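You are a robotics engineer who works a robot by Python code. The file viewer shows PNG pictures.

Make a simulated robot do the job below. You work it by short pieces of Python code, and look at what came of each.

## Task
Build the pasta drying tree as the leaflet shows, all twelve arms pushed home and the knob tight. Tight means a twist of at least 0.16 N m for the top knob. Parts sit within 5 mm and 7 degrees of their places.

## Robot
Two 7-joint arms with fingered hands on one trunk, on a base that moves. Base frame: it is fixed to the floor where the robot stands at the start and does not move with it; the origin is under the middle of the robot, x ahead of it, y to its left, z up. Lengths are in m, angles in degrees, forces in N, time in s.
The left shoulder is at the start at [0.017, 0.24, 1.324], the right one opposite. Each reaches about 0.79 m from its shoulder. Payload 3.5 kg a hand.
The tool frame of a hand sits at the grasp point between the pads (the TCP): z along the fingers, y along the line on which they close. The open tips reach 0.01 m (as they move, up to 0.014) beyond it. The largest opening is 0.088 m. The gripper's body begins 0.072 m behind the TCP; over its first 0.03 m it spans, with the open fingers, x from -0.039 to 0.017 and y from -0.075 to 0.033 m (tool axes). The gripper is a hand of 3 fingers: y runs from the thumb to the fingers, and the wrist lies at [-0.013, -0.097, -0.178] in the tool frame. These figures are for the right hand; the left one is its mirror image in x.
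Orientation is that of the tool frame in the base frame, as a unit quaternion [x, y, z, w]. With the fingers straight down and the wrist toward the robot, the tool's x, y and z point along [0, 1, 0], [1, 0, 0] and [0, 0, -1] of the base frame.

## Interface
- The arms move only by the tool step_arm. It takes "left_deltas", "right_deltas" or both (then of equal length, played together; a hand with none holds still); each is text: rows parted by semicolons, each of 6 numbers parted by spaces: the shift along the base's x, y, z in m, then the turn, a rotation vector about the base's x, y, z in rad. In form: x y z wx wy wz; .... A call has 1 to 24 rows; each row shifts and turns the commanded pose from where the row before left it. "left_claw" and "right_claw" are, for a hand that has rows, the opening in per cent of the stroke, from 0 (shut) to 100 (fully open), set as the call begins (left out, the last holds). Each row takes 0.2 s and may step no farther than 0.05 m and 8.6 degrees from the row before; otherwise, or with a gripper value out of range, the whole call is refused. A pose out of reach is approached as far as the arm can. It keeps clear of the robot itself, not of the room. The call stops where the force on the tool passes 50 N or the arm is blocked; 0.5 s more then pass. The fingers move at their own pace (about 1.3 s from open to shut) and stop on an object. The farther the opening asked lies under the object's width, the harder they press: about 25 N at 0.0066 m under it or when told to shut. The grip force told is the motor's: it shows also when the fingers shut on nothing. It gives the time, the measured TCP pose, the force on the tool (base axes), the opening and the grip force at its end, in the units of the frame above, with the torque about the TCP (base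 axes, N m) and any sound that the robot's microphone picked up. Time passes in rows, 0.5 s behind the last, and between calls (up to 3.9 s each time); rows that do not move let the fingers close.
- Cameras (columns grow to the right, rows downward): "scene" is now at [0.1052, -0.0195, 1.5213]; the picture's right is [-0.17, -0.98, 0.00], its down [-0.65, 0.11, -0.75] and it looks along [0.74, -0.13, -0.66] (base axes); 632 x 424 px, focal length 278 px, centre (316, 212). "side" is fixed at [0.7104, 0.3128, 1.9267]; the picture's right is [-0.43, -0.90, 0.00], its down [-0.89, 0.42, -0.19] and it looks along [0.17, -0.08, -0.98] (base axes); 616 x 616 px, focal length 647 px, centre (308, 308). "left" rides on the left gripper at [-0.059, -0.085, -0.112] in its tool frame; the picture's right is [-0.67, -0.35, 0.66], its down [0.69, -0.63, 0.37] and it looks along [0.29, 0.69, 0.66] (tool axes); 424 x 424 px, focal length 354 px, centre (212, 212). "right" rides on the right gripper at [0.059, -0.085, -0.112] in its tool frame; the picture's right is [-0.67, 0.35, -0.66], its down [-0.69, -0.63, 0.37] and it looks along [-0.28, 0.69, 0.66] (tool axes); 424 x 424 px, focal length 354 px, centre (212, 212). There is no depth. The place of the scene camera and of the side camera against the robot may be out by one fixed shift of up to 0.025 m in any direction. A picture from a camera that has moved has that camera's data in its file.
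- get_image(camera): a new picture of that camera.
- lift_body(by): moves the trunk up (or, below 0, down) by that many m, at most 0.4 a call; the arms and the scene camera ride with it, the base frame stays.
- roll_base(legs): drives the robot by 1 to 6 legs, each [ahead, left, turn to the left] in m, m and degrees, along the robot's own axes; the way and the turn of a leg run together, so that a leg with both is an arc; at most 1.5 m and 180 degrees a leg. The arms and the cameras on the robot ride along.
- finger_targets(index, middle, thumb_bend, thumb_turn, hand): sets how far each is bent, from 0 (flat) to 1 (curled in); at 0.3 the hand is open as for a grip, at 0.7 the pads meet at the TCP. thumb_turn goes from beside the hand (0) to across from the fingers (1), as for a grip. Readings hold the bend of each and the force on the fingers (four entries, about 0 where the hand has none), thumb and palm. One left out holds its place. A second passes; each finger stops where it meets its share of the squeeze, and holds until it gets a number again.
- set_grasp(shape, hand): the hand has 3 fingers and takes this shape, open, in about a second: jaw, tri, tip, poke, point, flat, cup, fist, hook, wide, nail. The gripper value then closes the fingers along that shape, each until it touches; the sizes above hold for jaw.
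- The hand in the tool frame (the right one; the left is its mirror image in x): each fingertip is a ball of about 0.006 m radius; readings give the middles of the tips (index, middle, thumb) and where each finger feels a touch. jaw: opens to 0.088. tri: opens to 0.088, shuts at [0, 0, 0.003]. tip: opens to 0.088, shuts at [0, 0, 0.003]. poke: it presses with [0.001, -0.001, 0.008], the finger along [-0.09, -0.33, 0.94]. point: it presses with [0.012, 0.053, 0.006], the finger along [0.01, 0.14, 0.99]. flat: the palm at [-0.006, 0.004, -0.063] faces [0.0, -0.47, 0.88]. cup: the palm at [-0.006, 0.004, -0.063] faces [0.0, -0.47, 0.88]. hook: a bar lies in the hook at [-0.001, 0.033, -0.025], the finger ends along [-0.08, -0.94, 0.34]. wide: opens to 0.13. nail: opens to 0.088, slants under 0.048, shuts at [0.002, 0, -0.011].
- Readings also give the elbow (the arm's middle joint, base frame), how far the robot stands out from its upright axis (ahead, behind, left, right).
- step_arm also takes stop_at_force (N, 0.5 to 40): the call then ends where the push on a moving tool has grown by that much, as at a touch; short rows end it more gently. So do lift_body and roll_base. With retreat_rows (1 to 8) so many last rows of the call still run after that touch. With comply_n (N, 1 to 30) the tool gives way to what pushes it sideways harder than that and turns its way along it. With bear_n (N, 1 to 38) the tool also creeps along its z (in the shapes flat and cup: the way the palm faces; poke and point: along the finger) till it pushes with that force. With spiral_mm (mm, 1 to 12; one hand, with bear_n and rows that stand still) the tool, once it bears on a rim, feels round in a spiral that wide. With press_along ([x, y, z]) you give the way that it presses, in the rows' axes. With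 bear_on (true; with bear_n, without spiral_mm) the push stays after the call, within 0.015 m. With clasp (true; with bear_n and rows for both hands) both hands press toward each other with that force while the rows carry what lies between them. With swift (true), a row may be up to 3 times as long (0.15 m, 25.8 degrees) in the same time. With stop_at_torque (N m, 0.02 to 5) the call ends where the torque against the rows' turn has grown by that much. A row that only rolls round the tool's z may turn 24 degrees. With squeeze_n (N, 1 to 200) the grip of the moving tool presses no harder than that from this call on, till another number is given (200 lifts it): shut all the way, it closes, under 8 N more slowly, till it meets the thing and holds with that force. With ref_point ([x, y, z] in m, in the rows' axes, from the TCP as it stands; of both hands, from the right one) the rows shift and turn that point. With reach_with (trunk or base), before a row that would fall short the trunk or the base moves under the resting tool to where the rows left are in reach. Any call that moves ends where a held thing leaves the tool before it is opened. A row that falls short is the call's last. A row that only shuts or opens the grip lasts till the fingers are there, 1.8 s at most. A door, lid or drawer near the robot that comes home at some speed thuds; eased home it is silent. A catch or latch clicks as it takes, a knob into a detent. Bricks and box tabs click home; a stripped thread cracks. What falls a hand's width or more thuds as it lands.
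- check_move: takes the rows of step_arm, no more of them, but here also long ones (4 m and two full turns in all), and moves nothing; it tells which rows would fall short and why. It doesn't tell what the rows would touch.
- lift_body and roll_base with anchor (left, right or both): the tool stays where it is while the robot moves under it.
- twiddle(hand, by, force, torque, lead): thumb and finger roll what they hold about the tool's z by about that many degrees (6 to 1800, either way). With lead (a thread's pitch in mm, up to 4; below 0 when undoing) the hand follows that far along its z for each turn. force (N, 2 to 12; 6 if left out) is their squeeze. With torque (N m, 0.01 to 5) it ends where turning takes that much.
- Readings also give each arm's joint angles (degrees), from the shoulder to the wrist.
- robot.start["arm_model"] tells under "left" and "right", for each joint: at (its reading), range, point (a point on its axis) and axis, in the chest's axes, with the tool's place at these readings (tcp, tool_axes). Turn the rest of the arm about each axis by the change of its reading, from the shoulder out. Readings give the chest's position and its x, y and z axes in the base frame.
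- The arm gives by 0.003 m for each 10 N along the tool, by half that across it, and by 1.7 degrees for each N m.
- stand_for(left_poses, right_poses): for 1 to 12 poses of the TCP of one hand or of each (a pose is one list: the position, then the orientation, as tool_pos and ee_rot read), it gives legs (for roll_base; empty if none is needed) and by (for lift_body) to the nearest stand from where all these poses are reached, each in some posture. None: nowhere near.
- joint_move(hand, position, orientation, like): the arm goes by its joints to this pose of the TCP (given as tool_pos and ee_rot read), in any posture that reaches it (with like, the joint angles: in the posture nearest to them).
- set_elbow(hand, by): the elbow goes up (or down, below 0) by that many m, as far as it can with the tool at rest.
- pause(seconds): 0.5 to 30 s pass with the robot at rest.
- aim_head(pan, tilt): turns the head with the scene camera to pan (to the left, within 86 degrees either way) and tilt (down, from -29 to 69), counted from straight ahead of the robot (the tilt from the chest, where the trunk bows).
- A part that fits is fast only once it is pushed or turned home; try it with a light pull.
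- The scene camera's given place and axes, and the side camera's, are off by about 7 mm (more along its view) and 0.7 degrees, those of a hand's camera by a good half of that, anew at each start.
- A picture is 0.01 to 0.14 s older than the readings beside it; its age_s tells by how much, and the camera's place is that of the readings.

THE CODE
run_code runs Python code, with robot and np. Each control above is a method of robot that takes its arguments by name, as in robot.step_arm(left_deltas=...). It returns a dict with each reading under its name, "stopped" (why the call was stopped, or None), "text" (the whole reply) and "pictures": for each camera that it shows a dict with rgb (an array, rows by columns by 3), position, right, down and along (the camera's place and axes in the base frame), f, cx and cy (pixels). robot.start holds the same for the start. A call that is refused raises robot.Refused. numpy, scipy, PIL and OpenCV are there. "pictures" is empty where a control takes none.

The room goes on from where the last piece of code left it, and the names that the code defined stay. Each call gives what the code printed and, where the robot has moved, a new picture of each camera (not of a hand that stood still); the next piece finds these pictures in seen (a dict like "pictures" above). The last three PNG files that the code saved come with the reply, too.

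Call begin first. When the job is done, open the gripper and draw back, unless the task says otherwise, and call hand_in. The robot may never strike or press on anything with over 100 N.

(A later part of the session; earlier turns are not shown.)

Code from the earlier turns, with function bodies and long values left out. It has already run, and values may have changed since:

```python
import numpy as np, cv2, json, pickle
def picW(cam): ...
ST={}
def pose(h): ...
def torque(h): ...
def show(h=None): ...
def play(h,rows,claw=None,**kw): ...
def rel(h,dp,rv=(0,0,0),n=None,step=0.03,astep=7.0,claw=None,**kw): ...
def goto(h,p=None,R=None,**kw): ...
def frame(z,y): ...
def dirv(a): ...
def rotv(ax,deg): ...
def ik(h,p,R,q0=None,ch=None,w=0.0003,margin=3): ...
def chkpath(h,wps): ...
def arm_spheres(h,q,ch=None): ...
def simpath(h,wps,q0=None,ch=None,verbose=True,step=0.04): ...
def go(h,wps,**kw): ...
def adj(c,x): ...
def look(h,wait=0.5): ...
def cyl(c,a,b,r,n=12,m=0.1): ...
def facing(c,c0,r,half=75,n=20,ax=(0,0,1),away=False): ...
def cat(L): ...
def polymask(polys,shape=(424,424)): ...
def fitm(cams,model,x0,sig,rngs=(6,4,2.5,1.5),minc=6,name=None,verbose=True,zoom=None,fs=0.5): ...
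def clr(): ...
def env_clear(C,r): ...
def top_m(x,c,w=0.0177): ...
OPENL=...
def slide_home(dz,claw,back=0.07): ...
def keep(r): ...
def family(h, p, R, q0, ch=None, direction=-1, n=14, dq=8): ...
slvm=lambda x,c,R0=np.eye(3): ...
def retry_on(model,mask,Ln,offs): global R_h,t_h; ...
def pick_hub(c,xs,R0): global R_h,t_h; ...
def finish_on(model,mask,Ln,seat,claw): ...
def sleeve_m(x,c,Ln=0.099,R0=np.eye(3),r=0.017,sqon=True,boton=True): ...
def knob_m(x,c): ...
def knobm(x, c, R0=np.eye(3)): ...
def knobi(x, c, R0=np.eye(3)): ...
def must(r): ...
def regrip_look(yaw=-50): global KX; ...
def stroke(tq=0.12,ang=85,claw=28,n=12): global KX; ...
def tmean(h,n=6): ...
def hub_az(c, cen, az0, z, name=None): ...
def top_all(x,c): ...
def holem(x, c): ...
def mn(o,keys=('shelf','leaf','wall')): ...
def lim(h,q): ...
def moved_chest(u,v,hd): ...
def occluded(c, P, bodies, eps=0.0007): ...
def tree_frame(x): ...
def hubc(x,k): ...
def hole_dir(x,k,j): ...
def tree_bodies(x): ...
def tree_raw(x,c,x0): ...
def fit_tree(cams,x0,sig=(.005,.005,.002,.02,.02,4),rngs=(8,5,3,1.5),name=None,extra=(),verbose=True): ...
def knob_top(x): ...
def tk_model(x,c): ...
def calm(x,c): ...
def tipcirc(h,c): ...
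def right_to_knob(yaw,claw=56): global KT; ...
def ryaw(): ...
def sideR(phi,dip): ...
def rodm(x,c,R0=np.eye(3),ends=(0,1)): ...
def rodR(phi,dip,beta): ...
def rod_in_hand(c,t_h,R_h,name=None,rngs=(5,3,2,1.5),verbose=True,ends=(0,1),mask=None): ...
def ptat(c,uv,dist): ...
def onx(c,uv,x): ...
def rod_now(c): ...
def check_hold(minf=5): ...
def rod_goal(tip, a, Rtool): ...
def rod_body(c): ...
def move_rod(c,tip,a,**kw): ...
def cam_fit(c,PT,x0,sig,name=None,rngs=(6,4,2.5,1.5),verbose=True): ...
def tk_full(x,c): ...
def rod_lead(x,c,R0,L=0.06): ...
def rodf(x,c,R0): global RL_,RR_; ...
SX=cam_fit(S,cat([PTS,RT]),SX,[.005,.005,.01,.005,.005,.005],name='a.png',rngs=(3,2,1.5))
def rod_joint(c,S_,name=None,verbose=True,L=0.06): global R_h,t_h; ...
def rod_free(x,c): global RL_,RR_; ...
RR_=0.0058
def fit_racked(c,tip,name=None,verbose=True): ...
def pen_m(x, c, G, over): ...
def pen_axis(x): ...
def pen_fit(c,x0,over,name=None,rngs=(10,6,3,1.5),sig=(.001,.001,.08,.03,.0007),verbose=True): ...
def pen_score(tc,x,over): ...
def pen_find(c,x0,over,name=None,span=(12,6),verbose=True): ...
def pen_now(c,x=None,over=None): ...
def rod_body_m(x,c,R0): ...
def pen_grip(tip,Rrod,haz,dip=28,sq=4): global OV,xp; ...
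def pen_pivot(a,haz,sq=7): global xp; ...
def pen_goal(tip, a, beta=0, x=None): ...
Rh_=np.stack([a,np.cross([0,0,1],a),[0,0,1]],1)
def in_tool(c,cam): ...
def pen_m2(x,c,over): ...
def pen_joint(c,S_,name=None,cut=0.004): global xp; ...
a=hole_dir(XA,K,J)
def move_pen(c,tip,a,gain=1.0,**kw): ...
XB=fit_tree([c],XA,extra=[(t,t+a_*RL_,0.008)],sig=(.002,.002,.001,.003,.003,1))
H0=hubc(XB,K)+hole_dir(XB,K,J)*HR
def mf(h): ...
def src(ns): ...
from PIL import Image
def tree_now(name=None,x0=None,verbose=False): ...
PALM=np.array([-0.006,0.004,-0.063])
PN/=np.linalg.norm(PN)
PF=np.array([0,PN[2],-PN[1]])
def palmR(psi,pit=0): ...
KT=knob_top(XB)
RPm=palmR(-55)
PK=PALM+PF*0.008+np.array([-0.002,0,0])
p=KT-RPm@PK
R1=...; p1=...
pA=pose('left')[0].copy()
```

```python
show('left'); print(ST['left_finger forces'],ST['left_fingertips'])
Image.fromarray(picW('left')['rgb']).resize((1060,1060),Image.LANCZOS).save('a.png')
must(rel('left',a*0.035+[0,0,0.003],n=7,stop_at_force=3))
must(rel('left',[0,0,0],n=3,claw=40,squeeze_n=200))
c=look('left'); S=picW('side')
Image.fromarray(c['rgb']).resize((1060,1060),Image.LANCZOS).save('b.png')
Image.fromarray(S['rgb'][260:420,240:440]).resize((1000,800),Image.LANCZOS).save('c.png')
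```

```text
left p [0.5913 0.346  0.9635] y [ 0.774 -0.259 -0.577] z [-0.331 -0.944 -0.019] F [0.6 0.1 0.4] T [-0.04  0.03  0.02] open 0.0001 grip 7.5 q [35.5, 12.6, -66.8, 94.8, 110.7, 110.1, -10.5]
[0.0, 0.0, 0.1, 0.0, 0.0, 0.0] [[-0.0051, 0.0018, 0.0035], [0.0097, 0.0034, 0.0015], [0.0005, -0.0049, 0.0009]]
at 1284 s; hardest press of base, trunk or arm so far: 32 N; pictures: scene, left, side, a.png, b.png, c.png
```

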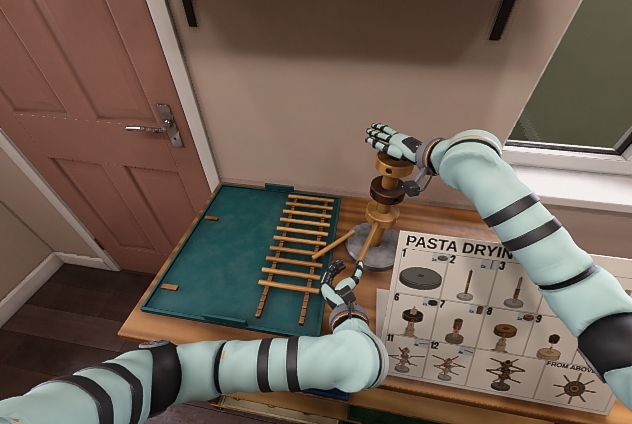

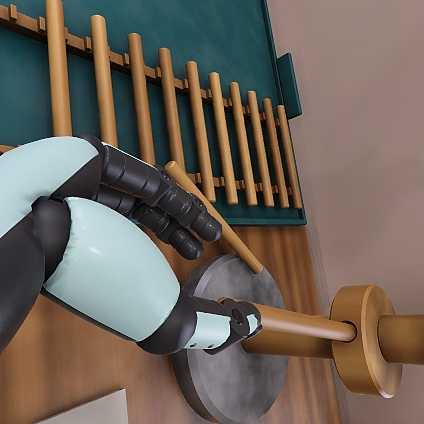

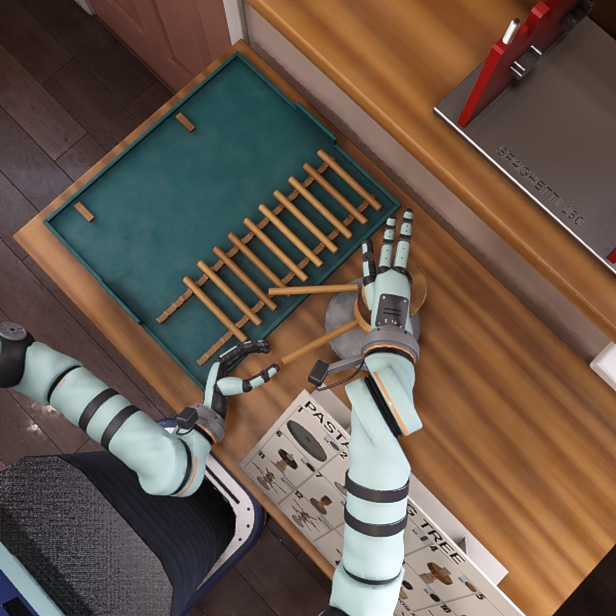

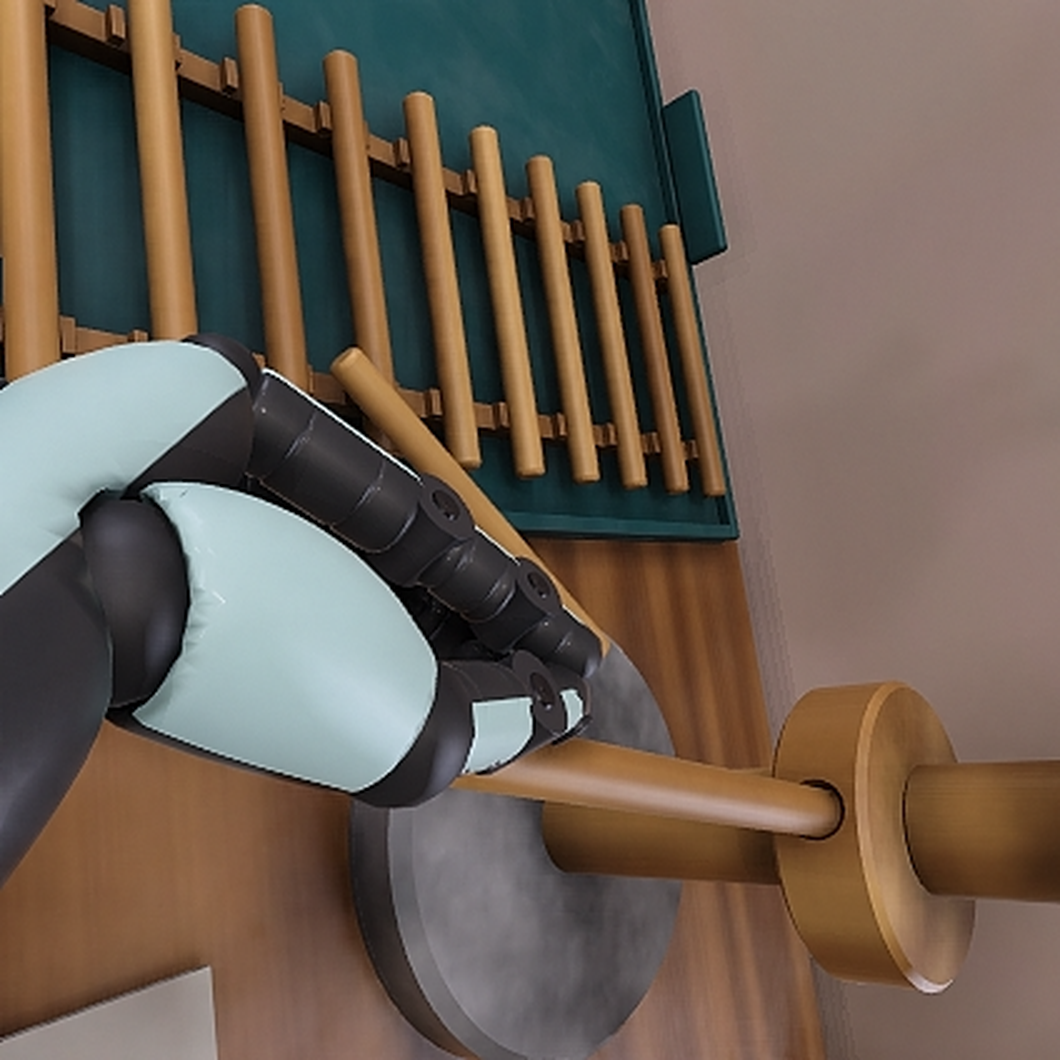

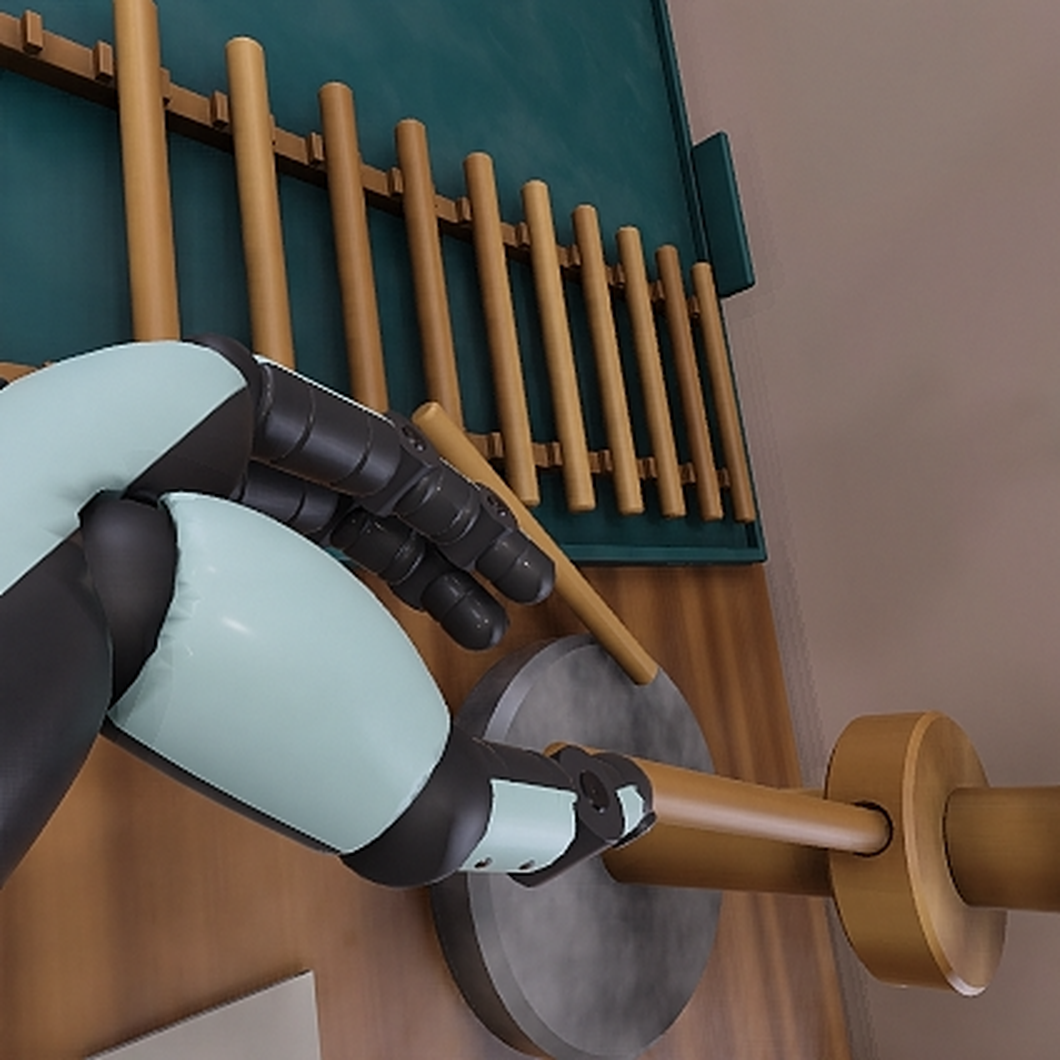

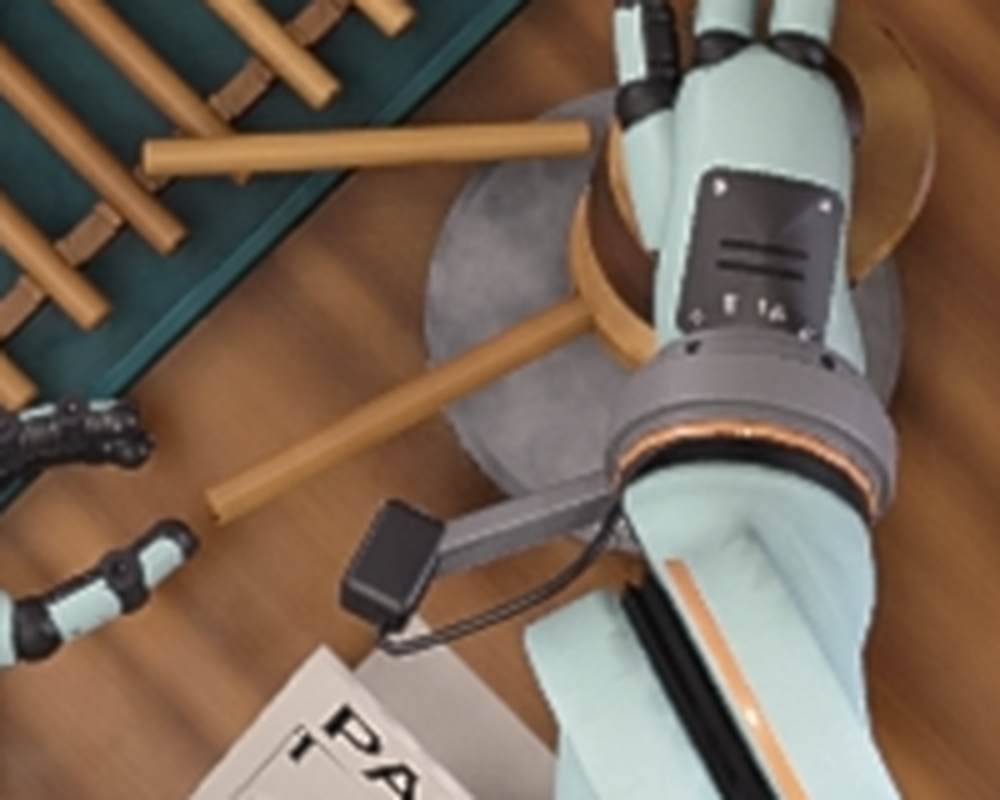

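```python
def armfit_m(x,c,hc):
    # x: azimuth(rad), elevation, tail radius, lateral offset at hub, z offset at hub ; hc hub centre
    a=np.array([np.cos(x[0])*np.cos(x[1]),np.sin(x[0])*np.cos(x[1]),np.sin(x[1])]); o=hc+np.array([-np.sin(x[0]),np.cos(x[0]),0])*x[3]+[0,0,x[4]]
    o=o+np.array([0,0,-np.sin(x[1])*0.028])
    L=[cyl(c,o+a*0.05,o+a*(x[2]-0.003),RR_-(0.0004 if c.get('far') else 0),24,0.02)]
    p=o+a*x[2]; w=c['position']-p
    if c.get('tail',True):
        L.append(facing(c,p,RR_-0.001,50,7,a,away=True) if w@a>0 else facing(c,p-a*0.0007,RR_-0.0004,50,7,a))
    return cat(L)
def arm_pts(x,hc):
    a=np.array([np.cos(x[0])*np.cos(x[1]),np.sin(x[0])*np.cos(x[1]),np.sin(x[1])]); o=hc+np.array([-np.sin(x[0]),np.cos(x[0]),0])*x[3]+[0,0,x[4]-np.sin(x[1])*0.028]
    return o+a*x[2],a
must(rel('left',a*0.01+[0.03,0,0.0],n=3,claw=100,stop_at_force=3))
c=look('left'); c['mask']=OPENL; S=adj(picW('side'),SX); S['far']=True
X=fit_tree([c],XB,sig=(.005,.005,.001,.02,.02,2),extra=[(H0,H0+a*0.13,0.012)],name='a.png')
hc=hubc(X,0)
xa=fitm([c,S],lambda x,c: armfit_m(x,c,hc),[np.radians(73),-0.05,0.165,0,0],[.05,.05,.005,.001,.001],rngs=(8,5,3,1.5),name='b.png')
print(X,np.degrees(xa[:2]),xa[2:]); TL,aa=arm_pts(xa,hc); print(TL)
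PALML=PALM*[-1,1,1]; PKL=PK*[-1,1,1]
def palmRg(n,f):
    n=n/np.linalg.norm(n); f=f-(f@n)*n; f/=np.linalg.norm(f); return frame(PN[2]*n+PF[2]*f,PN[1]*n+PF[1]*f)
for az in (73,40,10):
  aa_=dirv(az); T_=hc+aa_*0.165
  for g in range(-120,121,30):
    f=np.cos(np.radians(g))*np.array([0,0,-1.])+np.sin(np.radians(g))*dirv(az-90)
    R=palmRg(-aa_,f); p=T_-R@PKL
    o=ik('left',p,R); 
    q=o[0]; print(az,g,np.round(q),np.round(o[1:],3),mn(env_clear(*arm_spheres('left',q)),keys=('leaf','tray','counter')))
```

```text
fit [ 0.5372  0.2064 -0.0037  0.0123  0.0238 69.891 ] sd [0.0004 0.0012 0.0005 0.0049 0.0071 2.    ] n 40 med|r| 0.27 inl 0.88
fit [ 1.2816 -0.013   0.1671 -0.0011  0.002 ] sd [0.0025 0.0225 0.0004 0.0002 0.0016] n 95 med|r| 0.20 inl 0.92
[ 0.5372  0.2064 -0.0037  0.0123  0.0238 69.891 ] [73.4281 -0.7433] [ 0.1671 -0.0011  0.002 ]
[0.5851 0.3645 0.9575]
73 -120 [ 27.   2. -20.  52. 161. -72. 169.] [ 0.004 15.222] -0.024
73 -90 [ 38.  23. -49.  65. 161. -49. 169.] [0.001 4.932] 0.002
73 -60 [ 45. -20.  36.  64. 161. 128. -56.] [ 0.008 14.028] 0.076
73 -30 [ 29. -18.   2.  85. 161. 106. -30.] [0.   0.05] 0.058
73 0 [ 36.  -2. -28.  85. 151. 109. -12.] [0.    0.019] 0.022
73 30 [ 45.  -2. -45.  75. 129. 123. -15.] [0.    0.017] -0.023
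73 60 [ 51.  -8. -58.  57. 108. 133. -23.] [0.    0.039] -0.037
73 90 [ 58. -20. -78.  23. 108. 132. -20.] [0.    0.574] -0.044
73 120 [ 53. -20. -89.  16.  91. 133. -33.] [0.007 7.977] -0.044
40 -120 [ 58.   1.  85.  11. 161. 135. -61.] [ 0.017 19.398] -0.014
40 -90 [ 62.   3.  66.  11. 160. 130. -75.] [ 0.011 12.488] 0.026
40 -60 [ 66.   3.  48.  13. 161. 123. -83.] [0.001 1.557] 0.053
40 -30 [ 48.  -7.  19.  58. 161. 127. -79.] [0.    0.066] 0.033
40 0 [ 37.  -3.  -5.  78. 161. 110. -66.] [0.    0.057] 0.028
40 30 [ 39.  15. -40.  87. 161.  92. -34.] [0.    0.033] 0.039
40 60 [ 42.  18. -59.  86. 134.  92. -21.] [0.    0.014] 0.045
40 90 [ 45.  15. -72.  72. 104.  98. -14.] [0.    0.011] 0.027
40 120 [ 48.   7. -84.  46.  79. 109.  -9.] [0.    0.053] -0.029
10 -120 [ 63.  17. -94.  11. -17. 116. -45.] [ 0.042 48.649] 0.024
10 -90 [ 67.   7.  55.  11. 158. 128. -78.] [ 0.037 42.547] 0.076
10 -60 [ 71.   6.  40.  11. 159. 117. -93.] [ 0.026 29.668] 0.046
10 -30 [  72.    5.   32.   11.  161.  105. -101.] [ 0.012 13.645] 0.032
10 0 [  61.   -1.   21.   37.  161.  104. -109.] [0.    0.118] 0.028
10 30 [  42.  -10.   16.   69.  161.   84. -111.] [0.    0.133] 0.039
10 60 [ 71.  36. -99.  77. 161.  42.  25.] [0.    0.348] 0.062
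10 90 [ 52.  29. -80.  67. 109.  53.  27.] [0.    0.048] 0.037
10 120 [ 55.   9. -98.  25.  78.  85.  43.] [0.    0.201] -0.037
at 1287 s; hardest press of base, trunk or arm so far: 32 N; pictures: scene, left, side, a.png, b.png
```

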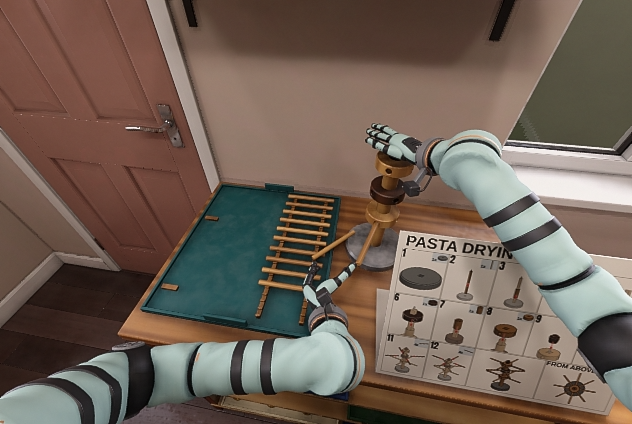

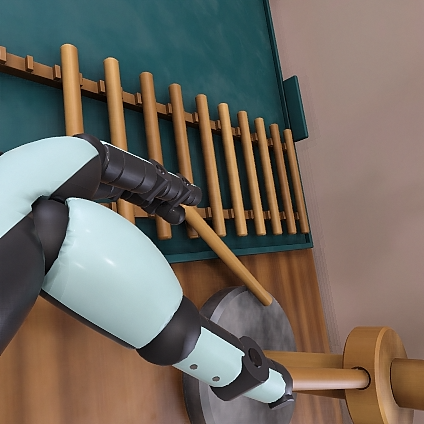

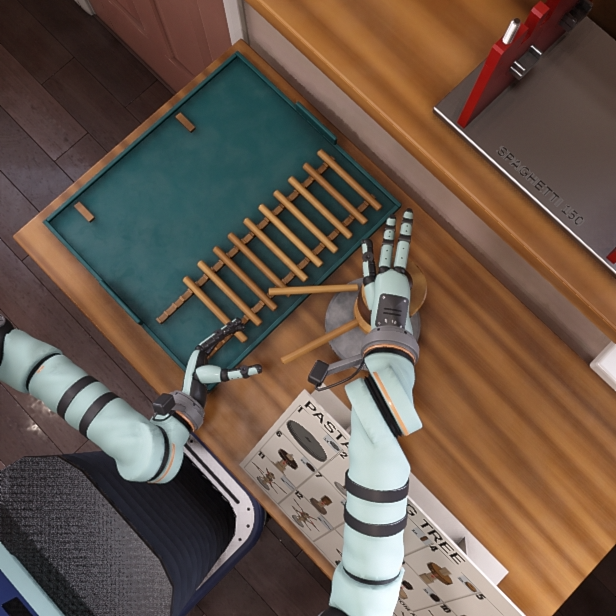

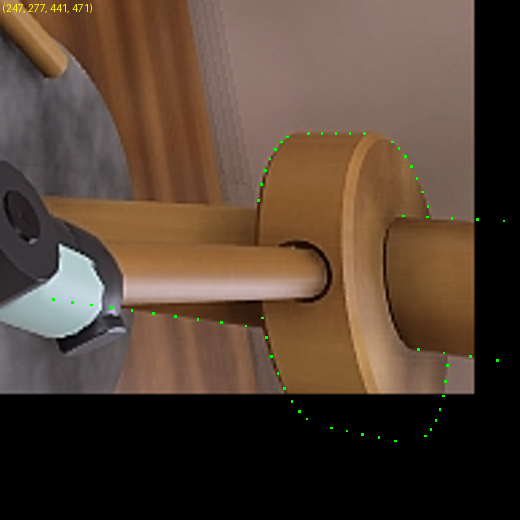

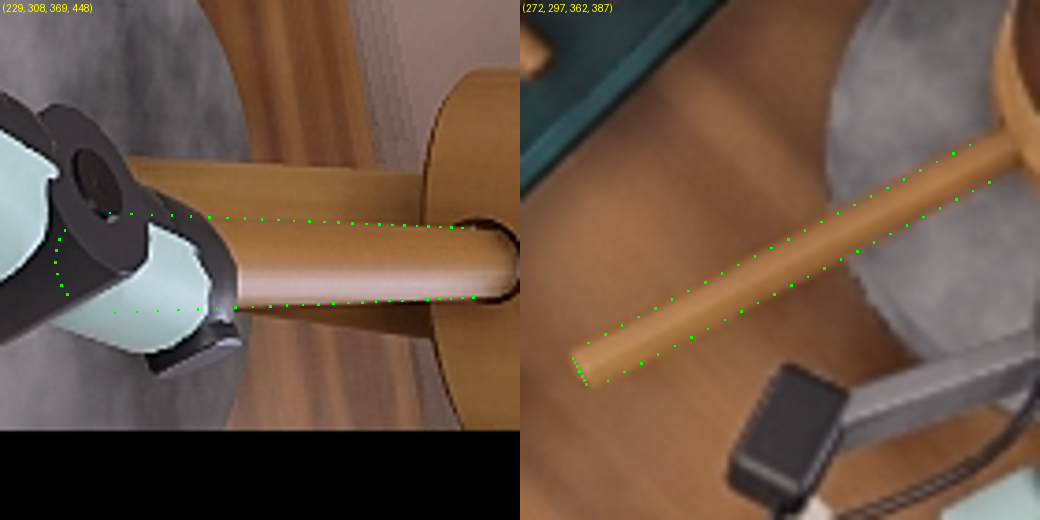

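```python
def palmL(az,g): 
    f=np.cos(np.radians(g))*np.array([0,0,-1.])+np.sin(np.radians(g))*dirv(az-90); return palmRg(-dirv(az),f)
must(rel('left',a*0.01+[0.02,0,0.06],n=4))
keep(robot.set_grasp(shape='flat',hand='left'))
az=np.degrees(xa[0]); RL=palmL(az,-15); pL=TL-RL@PKL
wps=[(pL+dirv(az)*0.045+[0.03,0,0.07],RL),(pL+dirv(az)*0.03,RL)]
simpath('left',wps); print(chkpath('left',wps))
```

```text
[0.614 0.352 1.008] [ 30.   2. -19. 108. 154. 129. -22.] err 0.000 0.0 {'counter': 0.132, 'wall': 0.355, 'shelf': 0.285, 'leaf': 0.083, 'tray': 0.099, 'post': 0.078} elbow [0.81 0.64 1.01]
   [0.58  0.337 0.938] [ 25.  -7. -18.  95. 155. 110. -19.] err 0.000 0.0 {'counter': 0.062, 'wall': 0.34, 'shelf': 0.325, 'leaf': 0.051, 'tray': 0.058, 'post': 0.058} elbow [0.77 0.67 1.  ]
every row is in reach
left fingertips at the last pose, as now bent (base frame): [[0.826, 0.335, 0.876], [0.806, 0.332, 0.873], [0.868, 0.336, 0.907]]
at 1291 s; hardest press of base, trunk or arm so far: 32 N; pictures: scene, left, side
```

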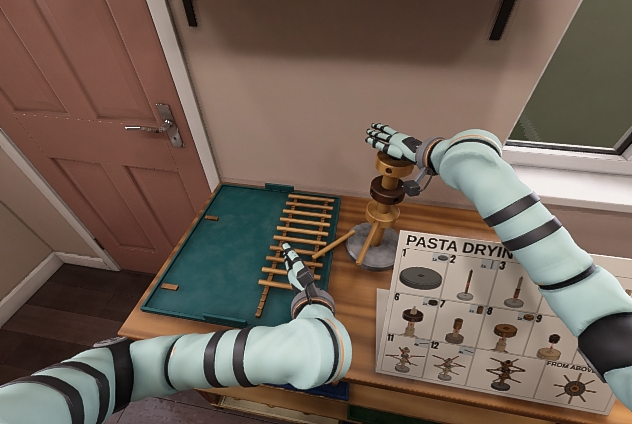

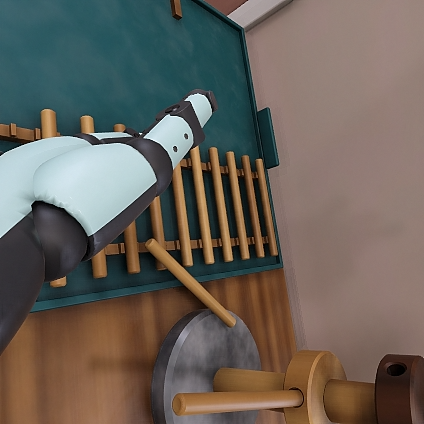

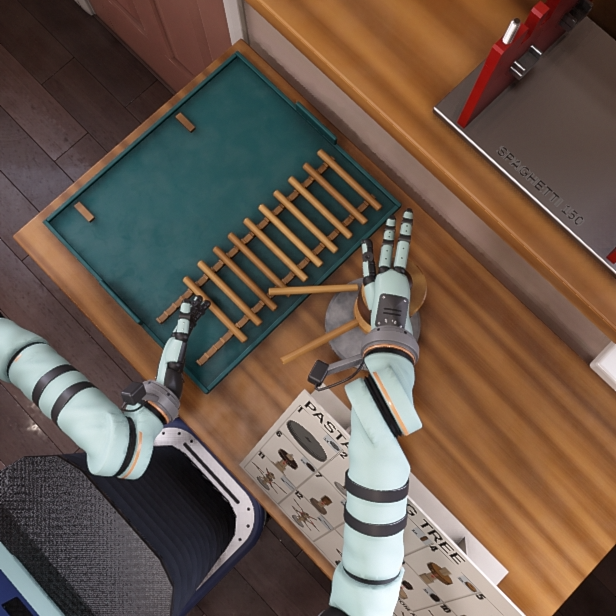

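```python
c=look('left',0); c.pop('mask',None); S=adj(picW('side'),SX); S['far']=True
xa=fitm([c,S],lambda x,c: armfit_m(x,c,hc),xa,[.05,.05,.005,.001,.001],rngs=(8,5,3,1.5)); TL,aa=arm_pts(xa,hc); print(TL,np.degrees(xa[:2]))
pL=TL-RL@PKL
must(go('left',[(pL+dirv(az)*0.045+[0.03,0,0.07],RL),(pL+dirv(az)*0.035+[0,0,0.01],RL),(pL+dirv(az)*0.022,RL)],stop_at_force=3))
c=look('left'); c.pop('mask',None); clr(); show('left')
Image.fromarray(c['rgb']).resize((848,848),Image.LANCZOS).save('a.png')
print(ST['right_finger forces'])
```

```text
fit [ 1.2832 -0.063   0.1683 -0.0015  0.0043] sd [0.002  0.0106 0.0004 0.0002 0.0011] n 110 med|r| 0.20 inl 0.90
[0.5854 0.3653 0.9528] [73.5224 -3.6116]
left {'counter': 0.059, 'wall': 0.335, 'shelf': 0.324, 'leaf': 0.05, 'tray': 0.057, 'post': 0.053} elbow [0.79 0.65 1.  ]
right {'counter': 0.23, 'wall': 0.188, 'shelf': 0.18, 'leaf': 0.048, 'tray': 0.24, 'post': -0.02} elbow [0.28 0.54 1.11]
left p [0.5774 0.3306 0.9327] y [-0.084  0.52  -0.85 ] z [-0.37  -0.808 -0.458] F [-0.1 -0.6 -0.7] T [-0.02 -0.    0.03] open 0.0 grip 0.0 q [27.9, -2.0, -22.6, 93.4, 162.0, 106.4, -12.0]
[0.0, 0.1, 0.0, 0.0, 0.0, 26.4]
at 1298 s; hardest press of base, trunk or arm so far: 32 N; pictures: scene, left, side, a.png
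```

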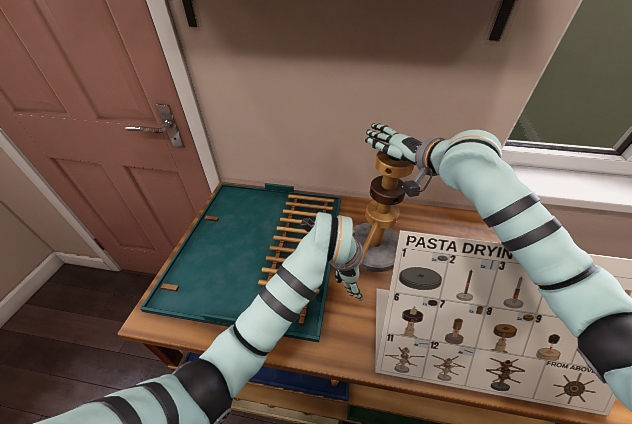

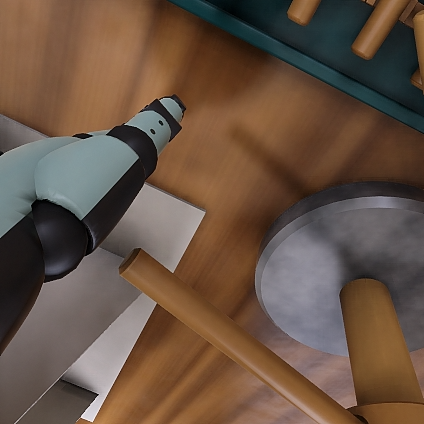

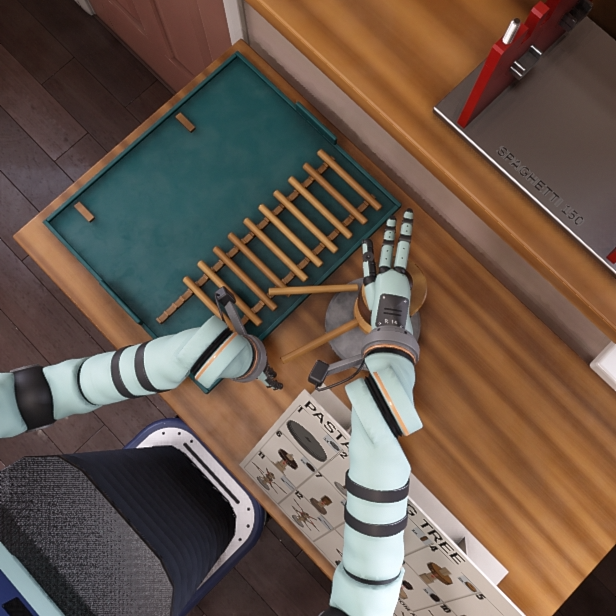

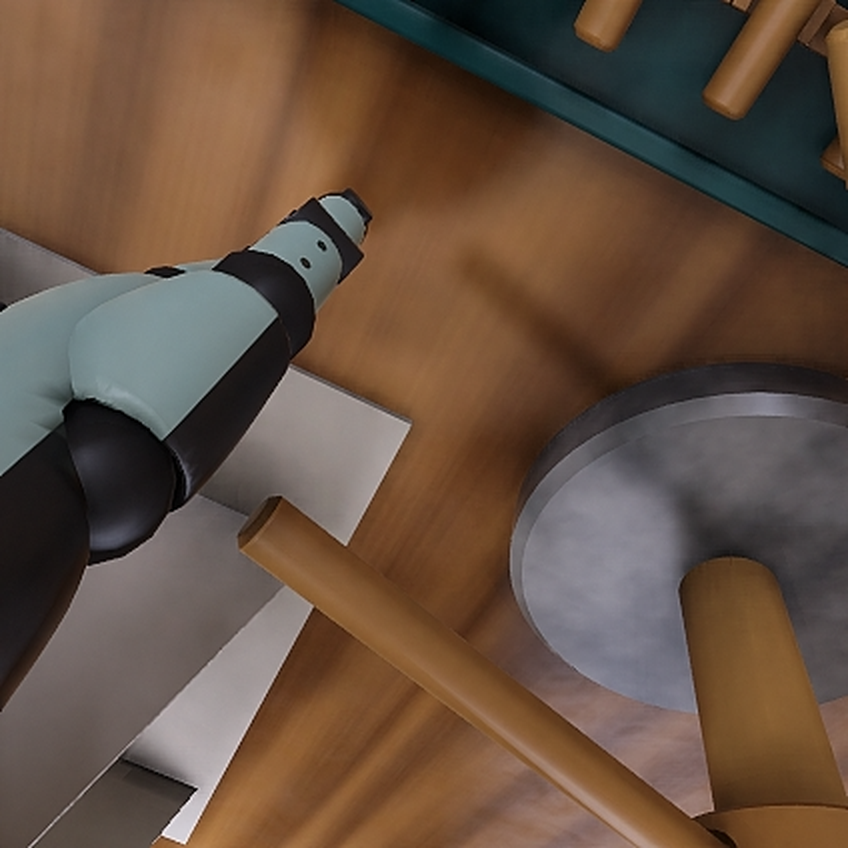

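```python
ad=dirv(az)
FLATL=polymask([[(0,130),(100,120),(170,88),(192,105),(150,195),(100,262),(45,290),(0,370)]])
def meas_arm(c,name=None):
    global xa
    c['mask']=FLATL
    xa=fitm([c],lambda x,c: armfit_m(x,c,hc),xa,[.05,.05,.005,.0005,.0005],rngs=(8,5,3,1.5),name=name,verbose=False); print('arm',np.degrees(xa[:2]).round(1),xa[2:].round(4))
meas_arm(c)
r=rel('left',-ad*0.028,n=14,stop_at_force=1.5); keep(robot.pause(seconds=0.5))
p1,R1=pose('left'); print('palm-tail',((p1+R1@PKL-TL)@ad*1000).round(1),mf('left').round(1),ST['left_finger forces'])
Ra=rotv([0,0,1],az)
must(rel('left',-ad*0.0008+[0,0,0.005],n=5)); keep(robot.pause(seconds=0.5)); print((Ra.T@mf('left')).round(1))
pA=pose('left')[0].copy()
for i in range(16):
    must(play('left',[np.r_[-ad*0.001,0,0,0]]+[np.zeros(6)]*3))
    F=Ra.T@mf('left'); 
    print(i,'trav %.1f'%(-(pose('left')[0]-pA)@ad*1000),'F',F.round(1),'R',(Ra.T@mf('right')).round(1),ST['left_finger forces'][-1],(Ra.T@(pose('right')[0]+pose('right')[1]@PK-KT)*1000).round(1))
    if F[0]>17 or np.linalg.norm(F[1:])>6: break
c=look('left',0); Image.fromarray(c['rgb']).resize((848,848),Image.LANCZOS).save('a.png')
```

```text
arm [73.  -1.8] [ 0.1665 -0.0015  0.0019]
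STOPPED: stopped in row 14 (left hand): the force on the tool changed by as much as was asked; the commanded pose now l
palm-tail -1.8 [ 0.2  1.2 -0.1] [0.1, 0.0, 0.1, 0.0, 0.0, 1.2]
[ 3.3 -0.5 -0.2]
0 trav 0.1 F [ 3.8 -0.2 -0.4] R [-0.9 -0.6 26.3] 3.7 [2.4 0.4 0.1]
1 trav 0.6 F [ 5.3 -0.3  0.2] R [-1.5 -0.3 26.5] 5.1 [2.5 0.5 0.1]
2 trav 1.1 F [ 8.2 -0.7 -0.2] R [-2.6 -0.4 26.2] 8.2 [2.6 0.5 0.1]
3 trav 0.7 F [ 9.5 -0.7  0.1] R [-3.2 -0.4 26.3] 9.6 [2.5 0.6 0.1]
4 trav 1.0 F [12.1 -1.1 -0.1] R [-3.8 -0.2 26.1] 12.2 [2.6 0.6 0.1]
5 trav 1.2 F [14.5 -1.3 -0. ] R [-4.7 -0.4 25.9] 14.6 [2.6 0.5 0.2]
6 trav 1.3 F [15.4 -1.3 -0.2] R [-5.1 -0.2 25.6] 15.1 [2.6 0.5 0.2]
7 trav 1.6 F [17.9 -1.4 -0.5] R [-6.1 -0.1 25.4] 18.0 [ 3.8  1.4 -1. ]
at 1312 s; hardest press of base, trunk or arm so far: 32 N; pictures: scene, left, side, a.png
```

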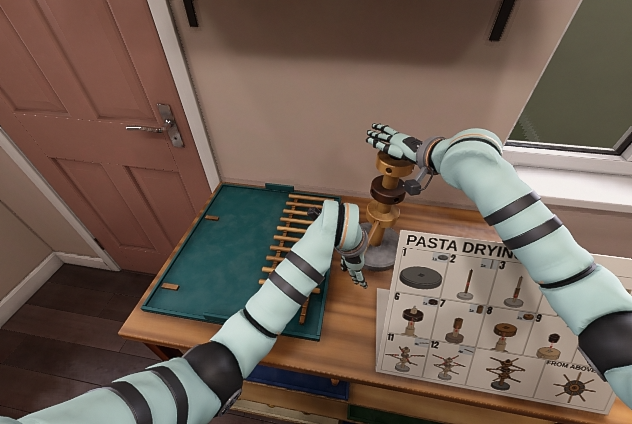

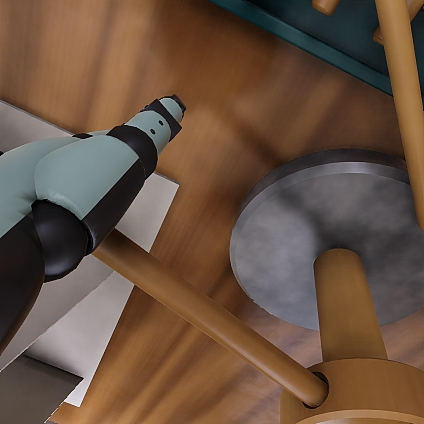

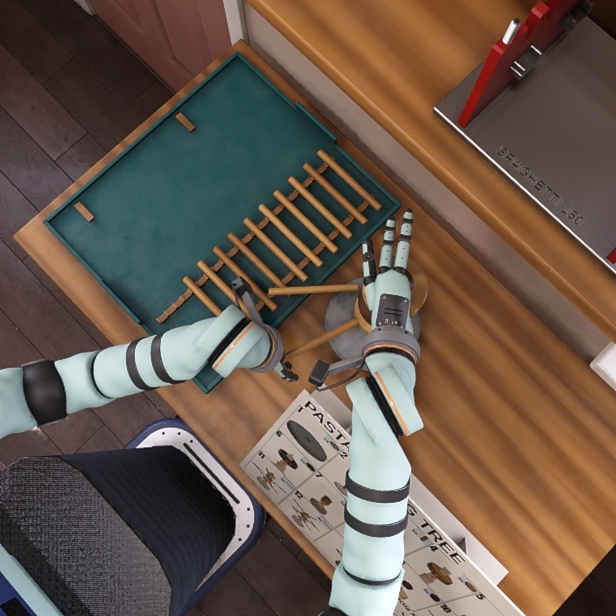

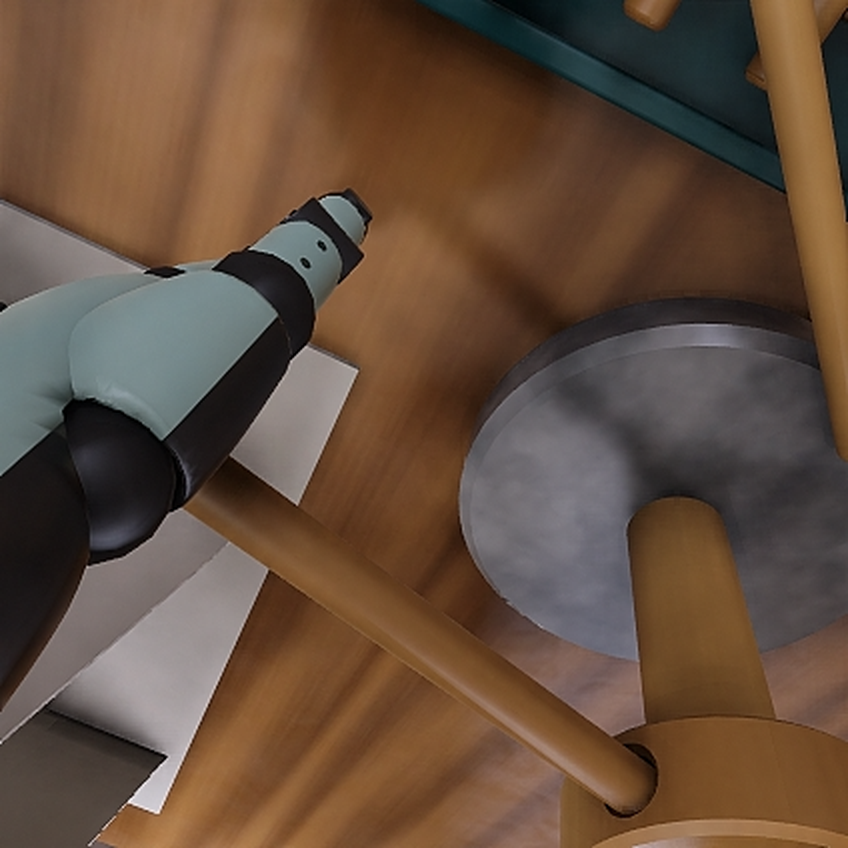

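```python
must(rel('right',[0,0,0],n=6,bear_n=35,bear_on=True)); print((Ra.T@mf('right')).round(1))
for i in range(8):
    must(play('left',[np.r_[-ad*0.001,0,0,0]]+[np.zeros(6)]*3))
    F=Ra.T@mf('left'); 
    print(i,'trav %.1f'%(-(pose('left')[0]-pA)@ad*1000),'F',F.round(1),'R',(Ra.T@mf('right')).round(1),ST['left_finger forces'][-1],(Ra.T@(pose('right')[0]+pose('right')[1]@PK-KT)*1000).round(1))
    if F[0]>26 or np.linalg.norm(F[1:])>7: break
c2=look('left',0); Image.fromarray(c2['rgb']).resize((848,848),Image.LANCZOS).save('a.png')
cr=look('right',0); Image.fromarray(cr['rgb'][200:400,100:300]).resize((1000,1000),Image.LANCZOS).save('b.png')
```

```text
[-6.8 -0.3 33.6]
0 trav 0.9 F [18.3 -1.7 -0.5] R [-7.2 -0.6 34.8] 18.3 [ 4.5  0.3 -0.8]
1 trav 1.2 F [21.8 -1.6 -0.6] R [-8.3 -0.3 34.4] 21.7 [ 4.5  0.5 -0.8]
2 trav 1.7 F [24.2 -2.  -1. ] R [-9.6 -0.2 34.2] 24.2 [ 4.6  0.6 -0.8]
3 trav 1.8 F [25.9 -2.3 -0.8] R [-9.7 -0.2 34.1] 26.1 [ 4.5  0.4 -0.8]
4 trav 2.0 F [28.2 -2.1 -0.8] R [-11.1   0.1  33.8] 28.6 [ 4.6  0.5 -0.8]
at 1319 s; hardest press of base, trunk or arm so far: 32 N; pictures: scene, side, a.png, b.png
```

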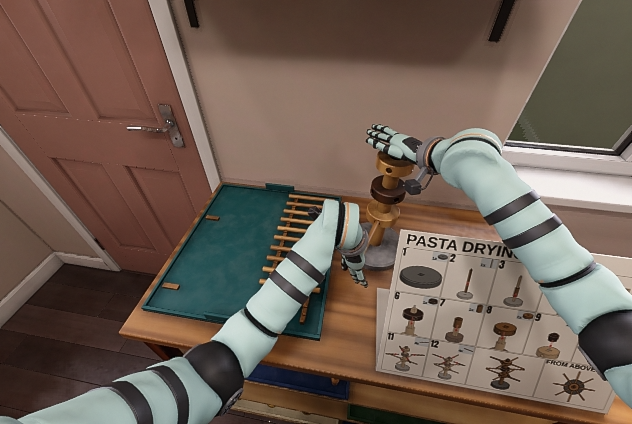

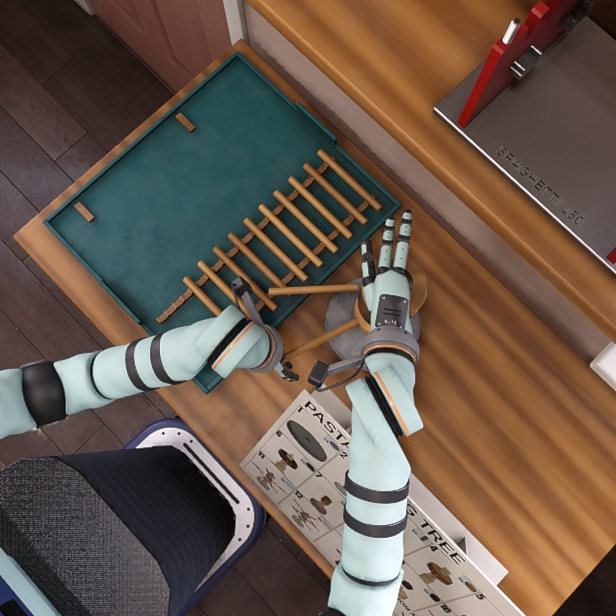

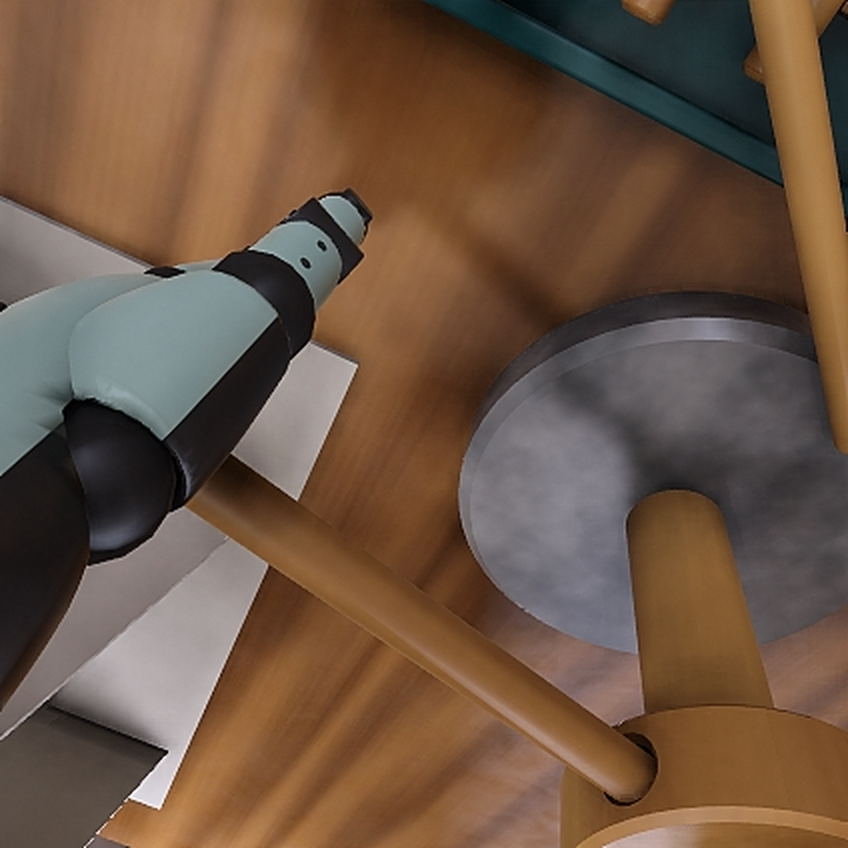

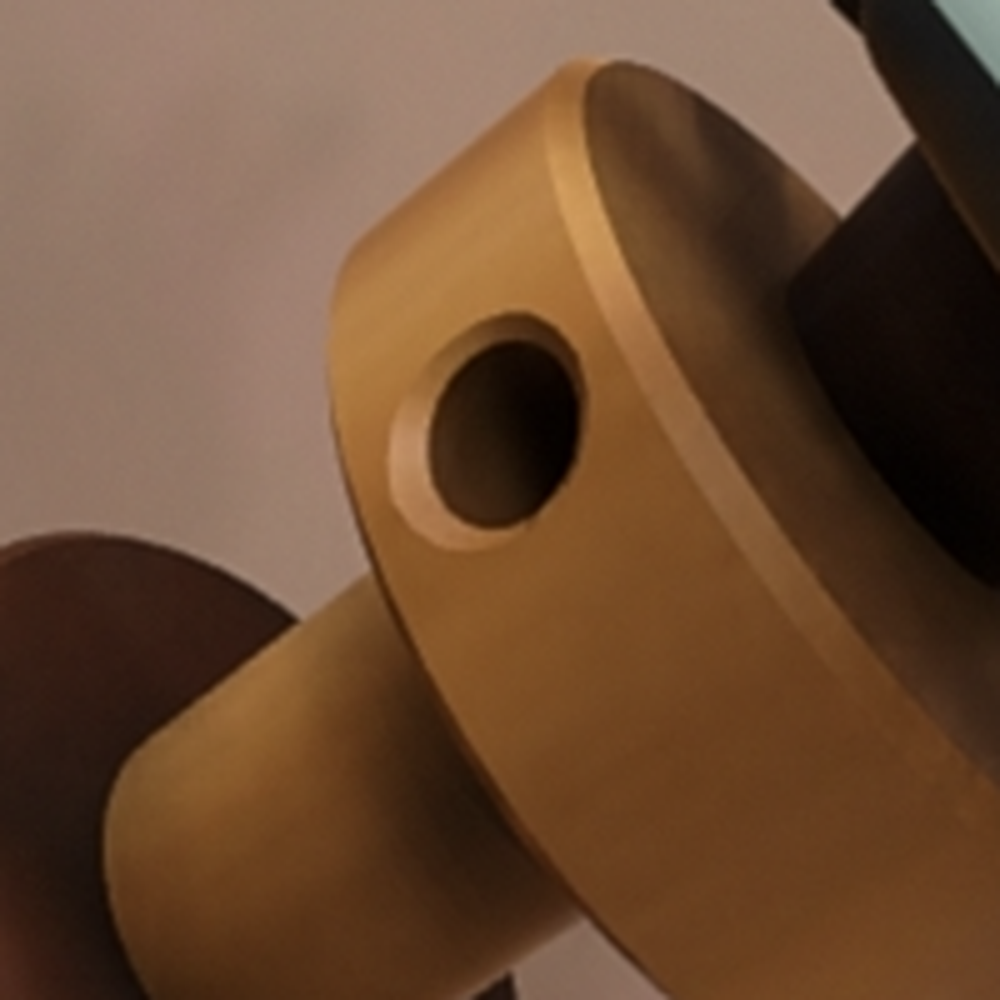

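```python
must(rel('left',ad*0.015,n=10)); must(rel('left',ad*0.02,n=4))
keep(robot.pause(seconds=0.5)); print(mf('right').round(1))
must(rel('right',[0,0,0.014],n=10)); must(rel('right',[0,0,0.03],n=4))
c=look('left'); c['mask']=FLATL; cr=look('right',0); cr.pop('mask',None); S=adj(picW('side'),SX); S['far']=True
X=fit_tree([c,cr],XB,sig=(.005,.005,.001,.02,.02,2),extra=[(H0,H0+a*0.13,0.012)],name='a.png'); hc=hubc(X,0)
xa=fitm([c,S],lambda x,c: armfit_m(x,c,hc),xa,[.05,.05,.005,.001,.001],rngs=(8,5,3,1.5),name='b.png'); print(np.degrees(xa[:2]),xa[2:])
```

```text
[ 0.6  0.5 35.5]
fit [ 0.5361  0.2085 -0.0017 -0.0002 -0.0044 68.9353] sd [0.0001 0.0002 0.0001 0.0017 0.001  0.2371] n 85 med|r| 0.29 inl 0.92
fit [ 1.2704 -0.0459  0.1645 -0.0031  0.0018] sd [0.0039 0.0043 0.0001 0.0004 0.0003] n 109 med|r| 0.20 inl 0.83
[72.7886 -2.6282] [ 0.1645 -0.0031  0.0018]
at 1327 s; hardest press of base, trunk or arm so far: 32 N; pictures: scene, right, left, side, a.png, b.png
```

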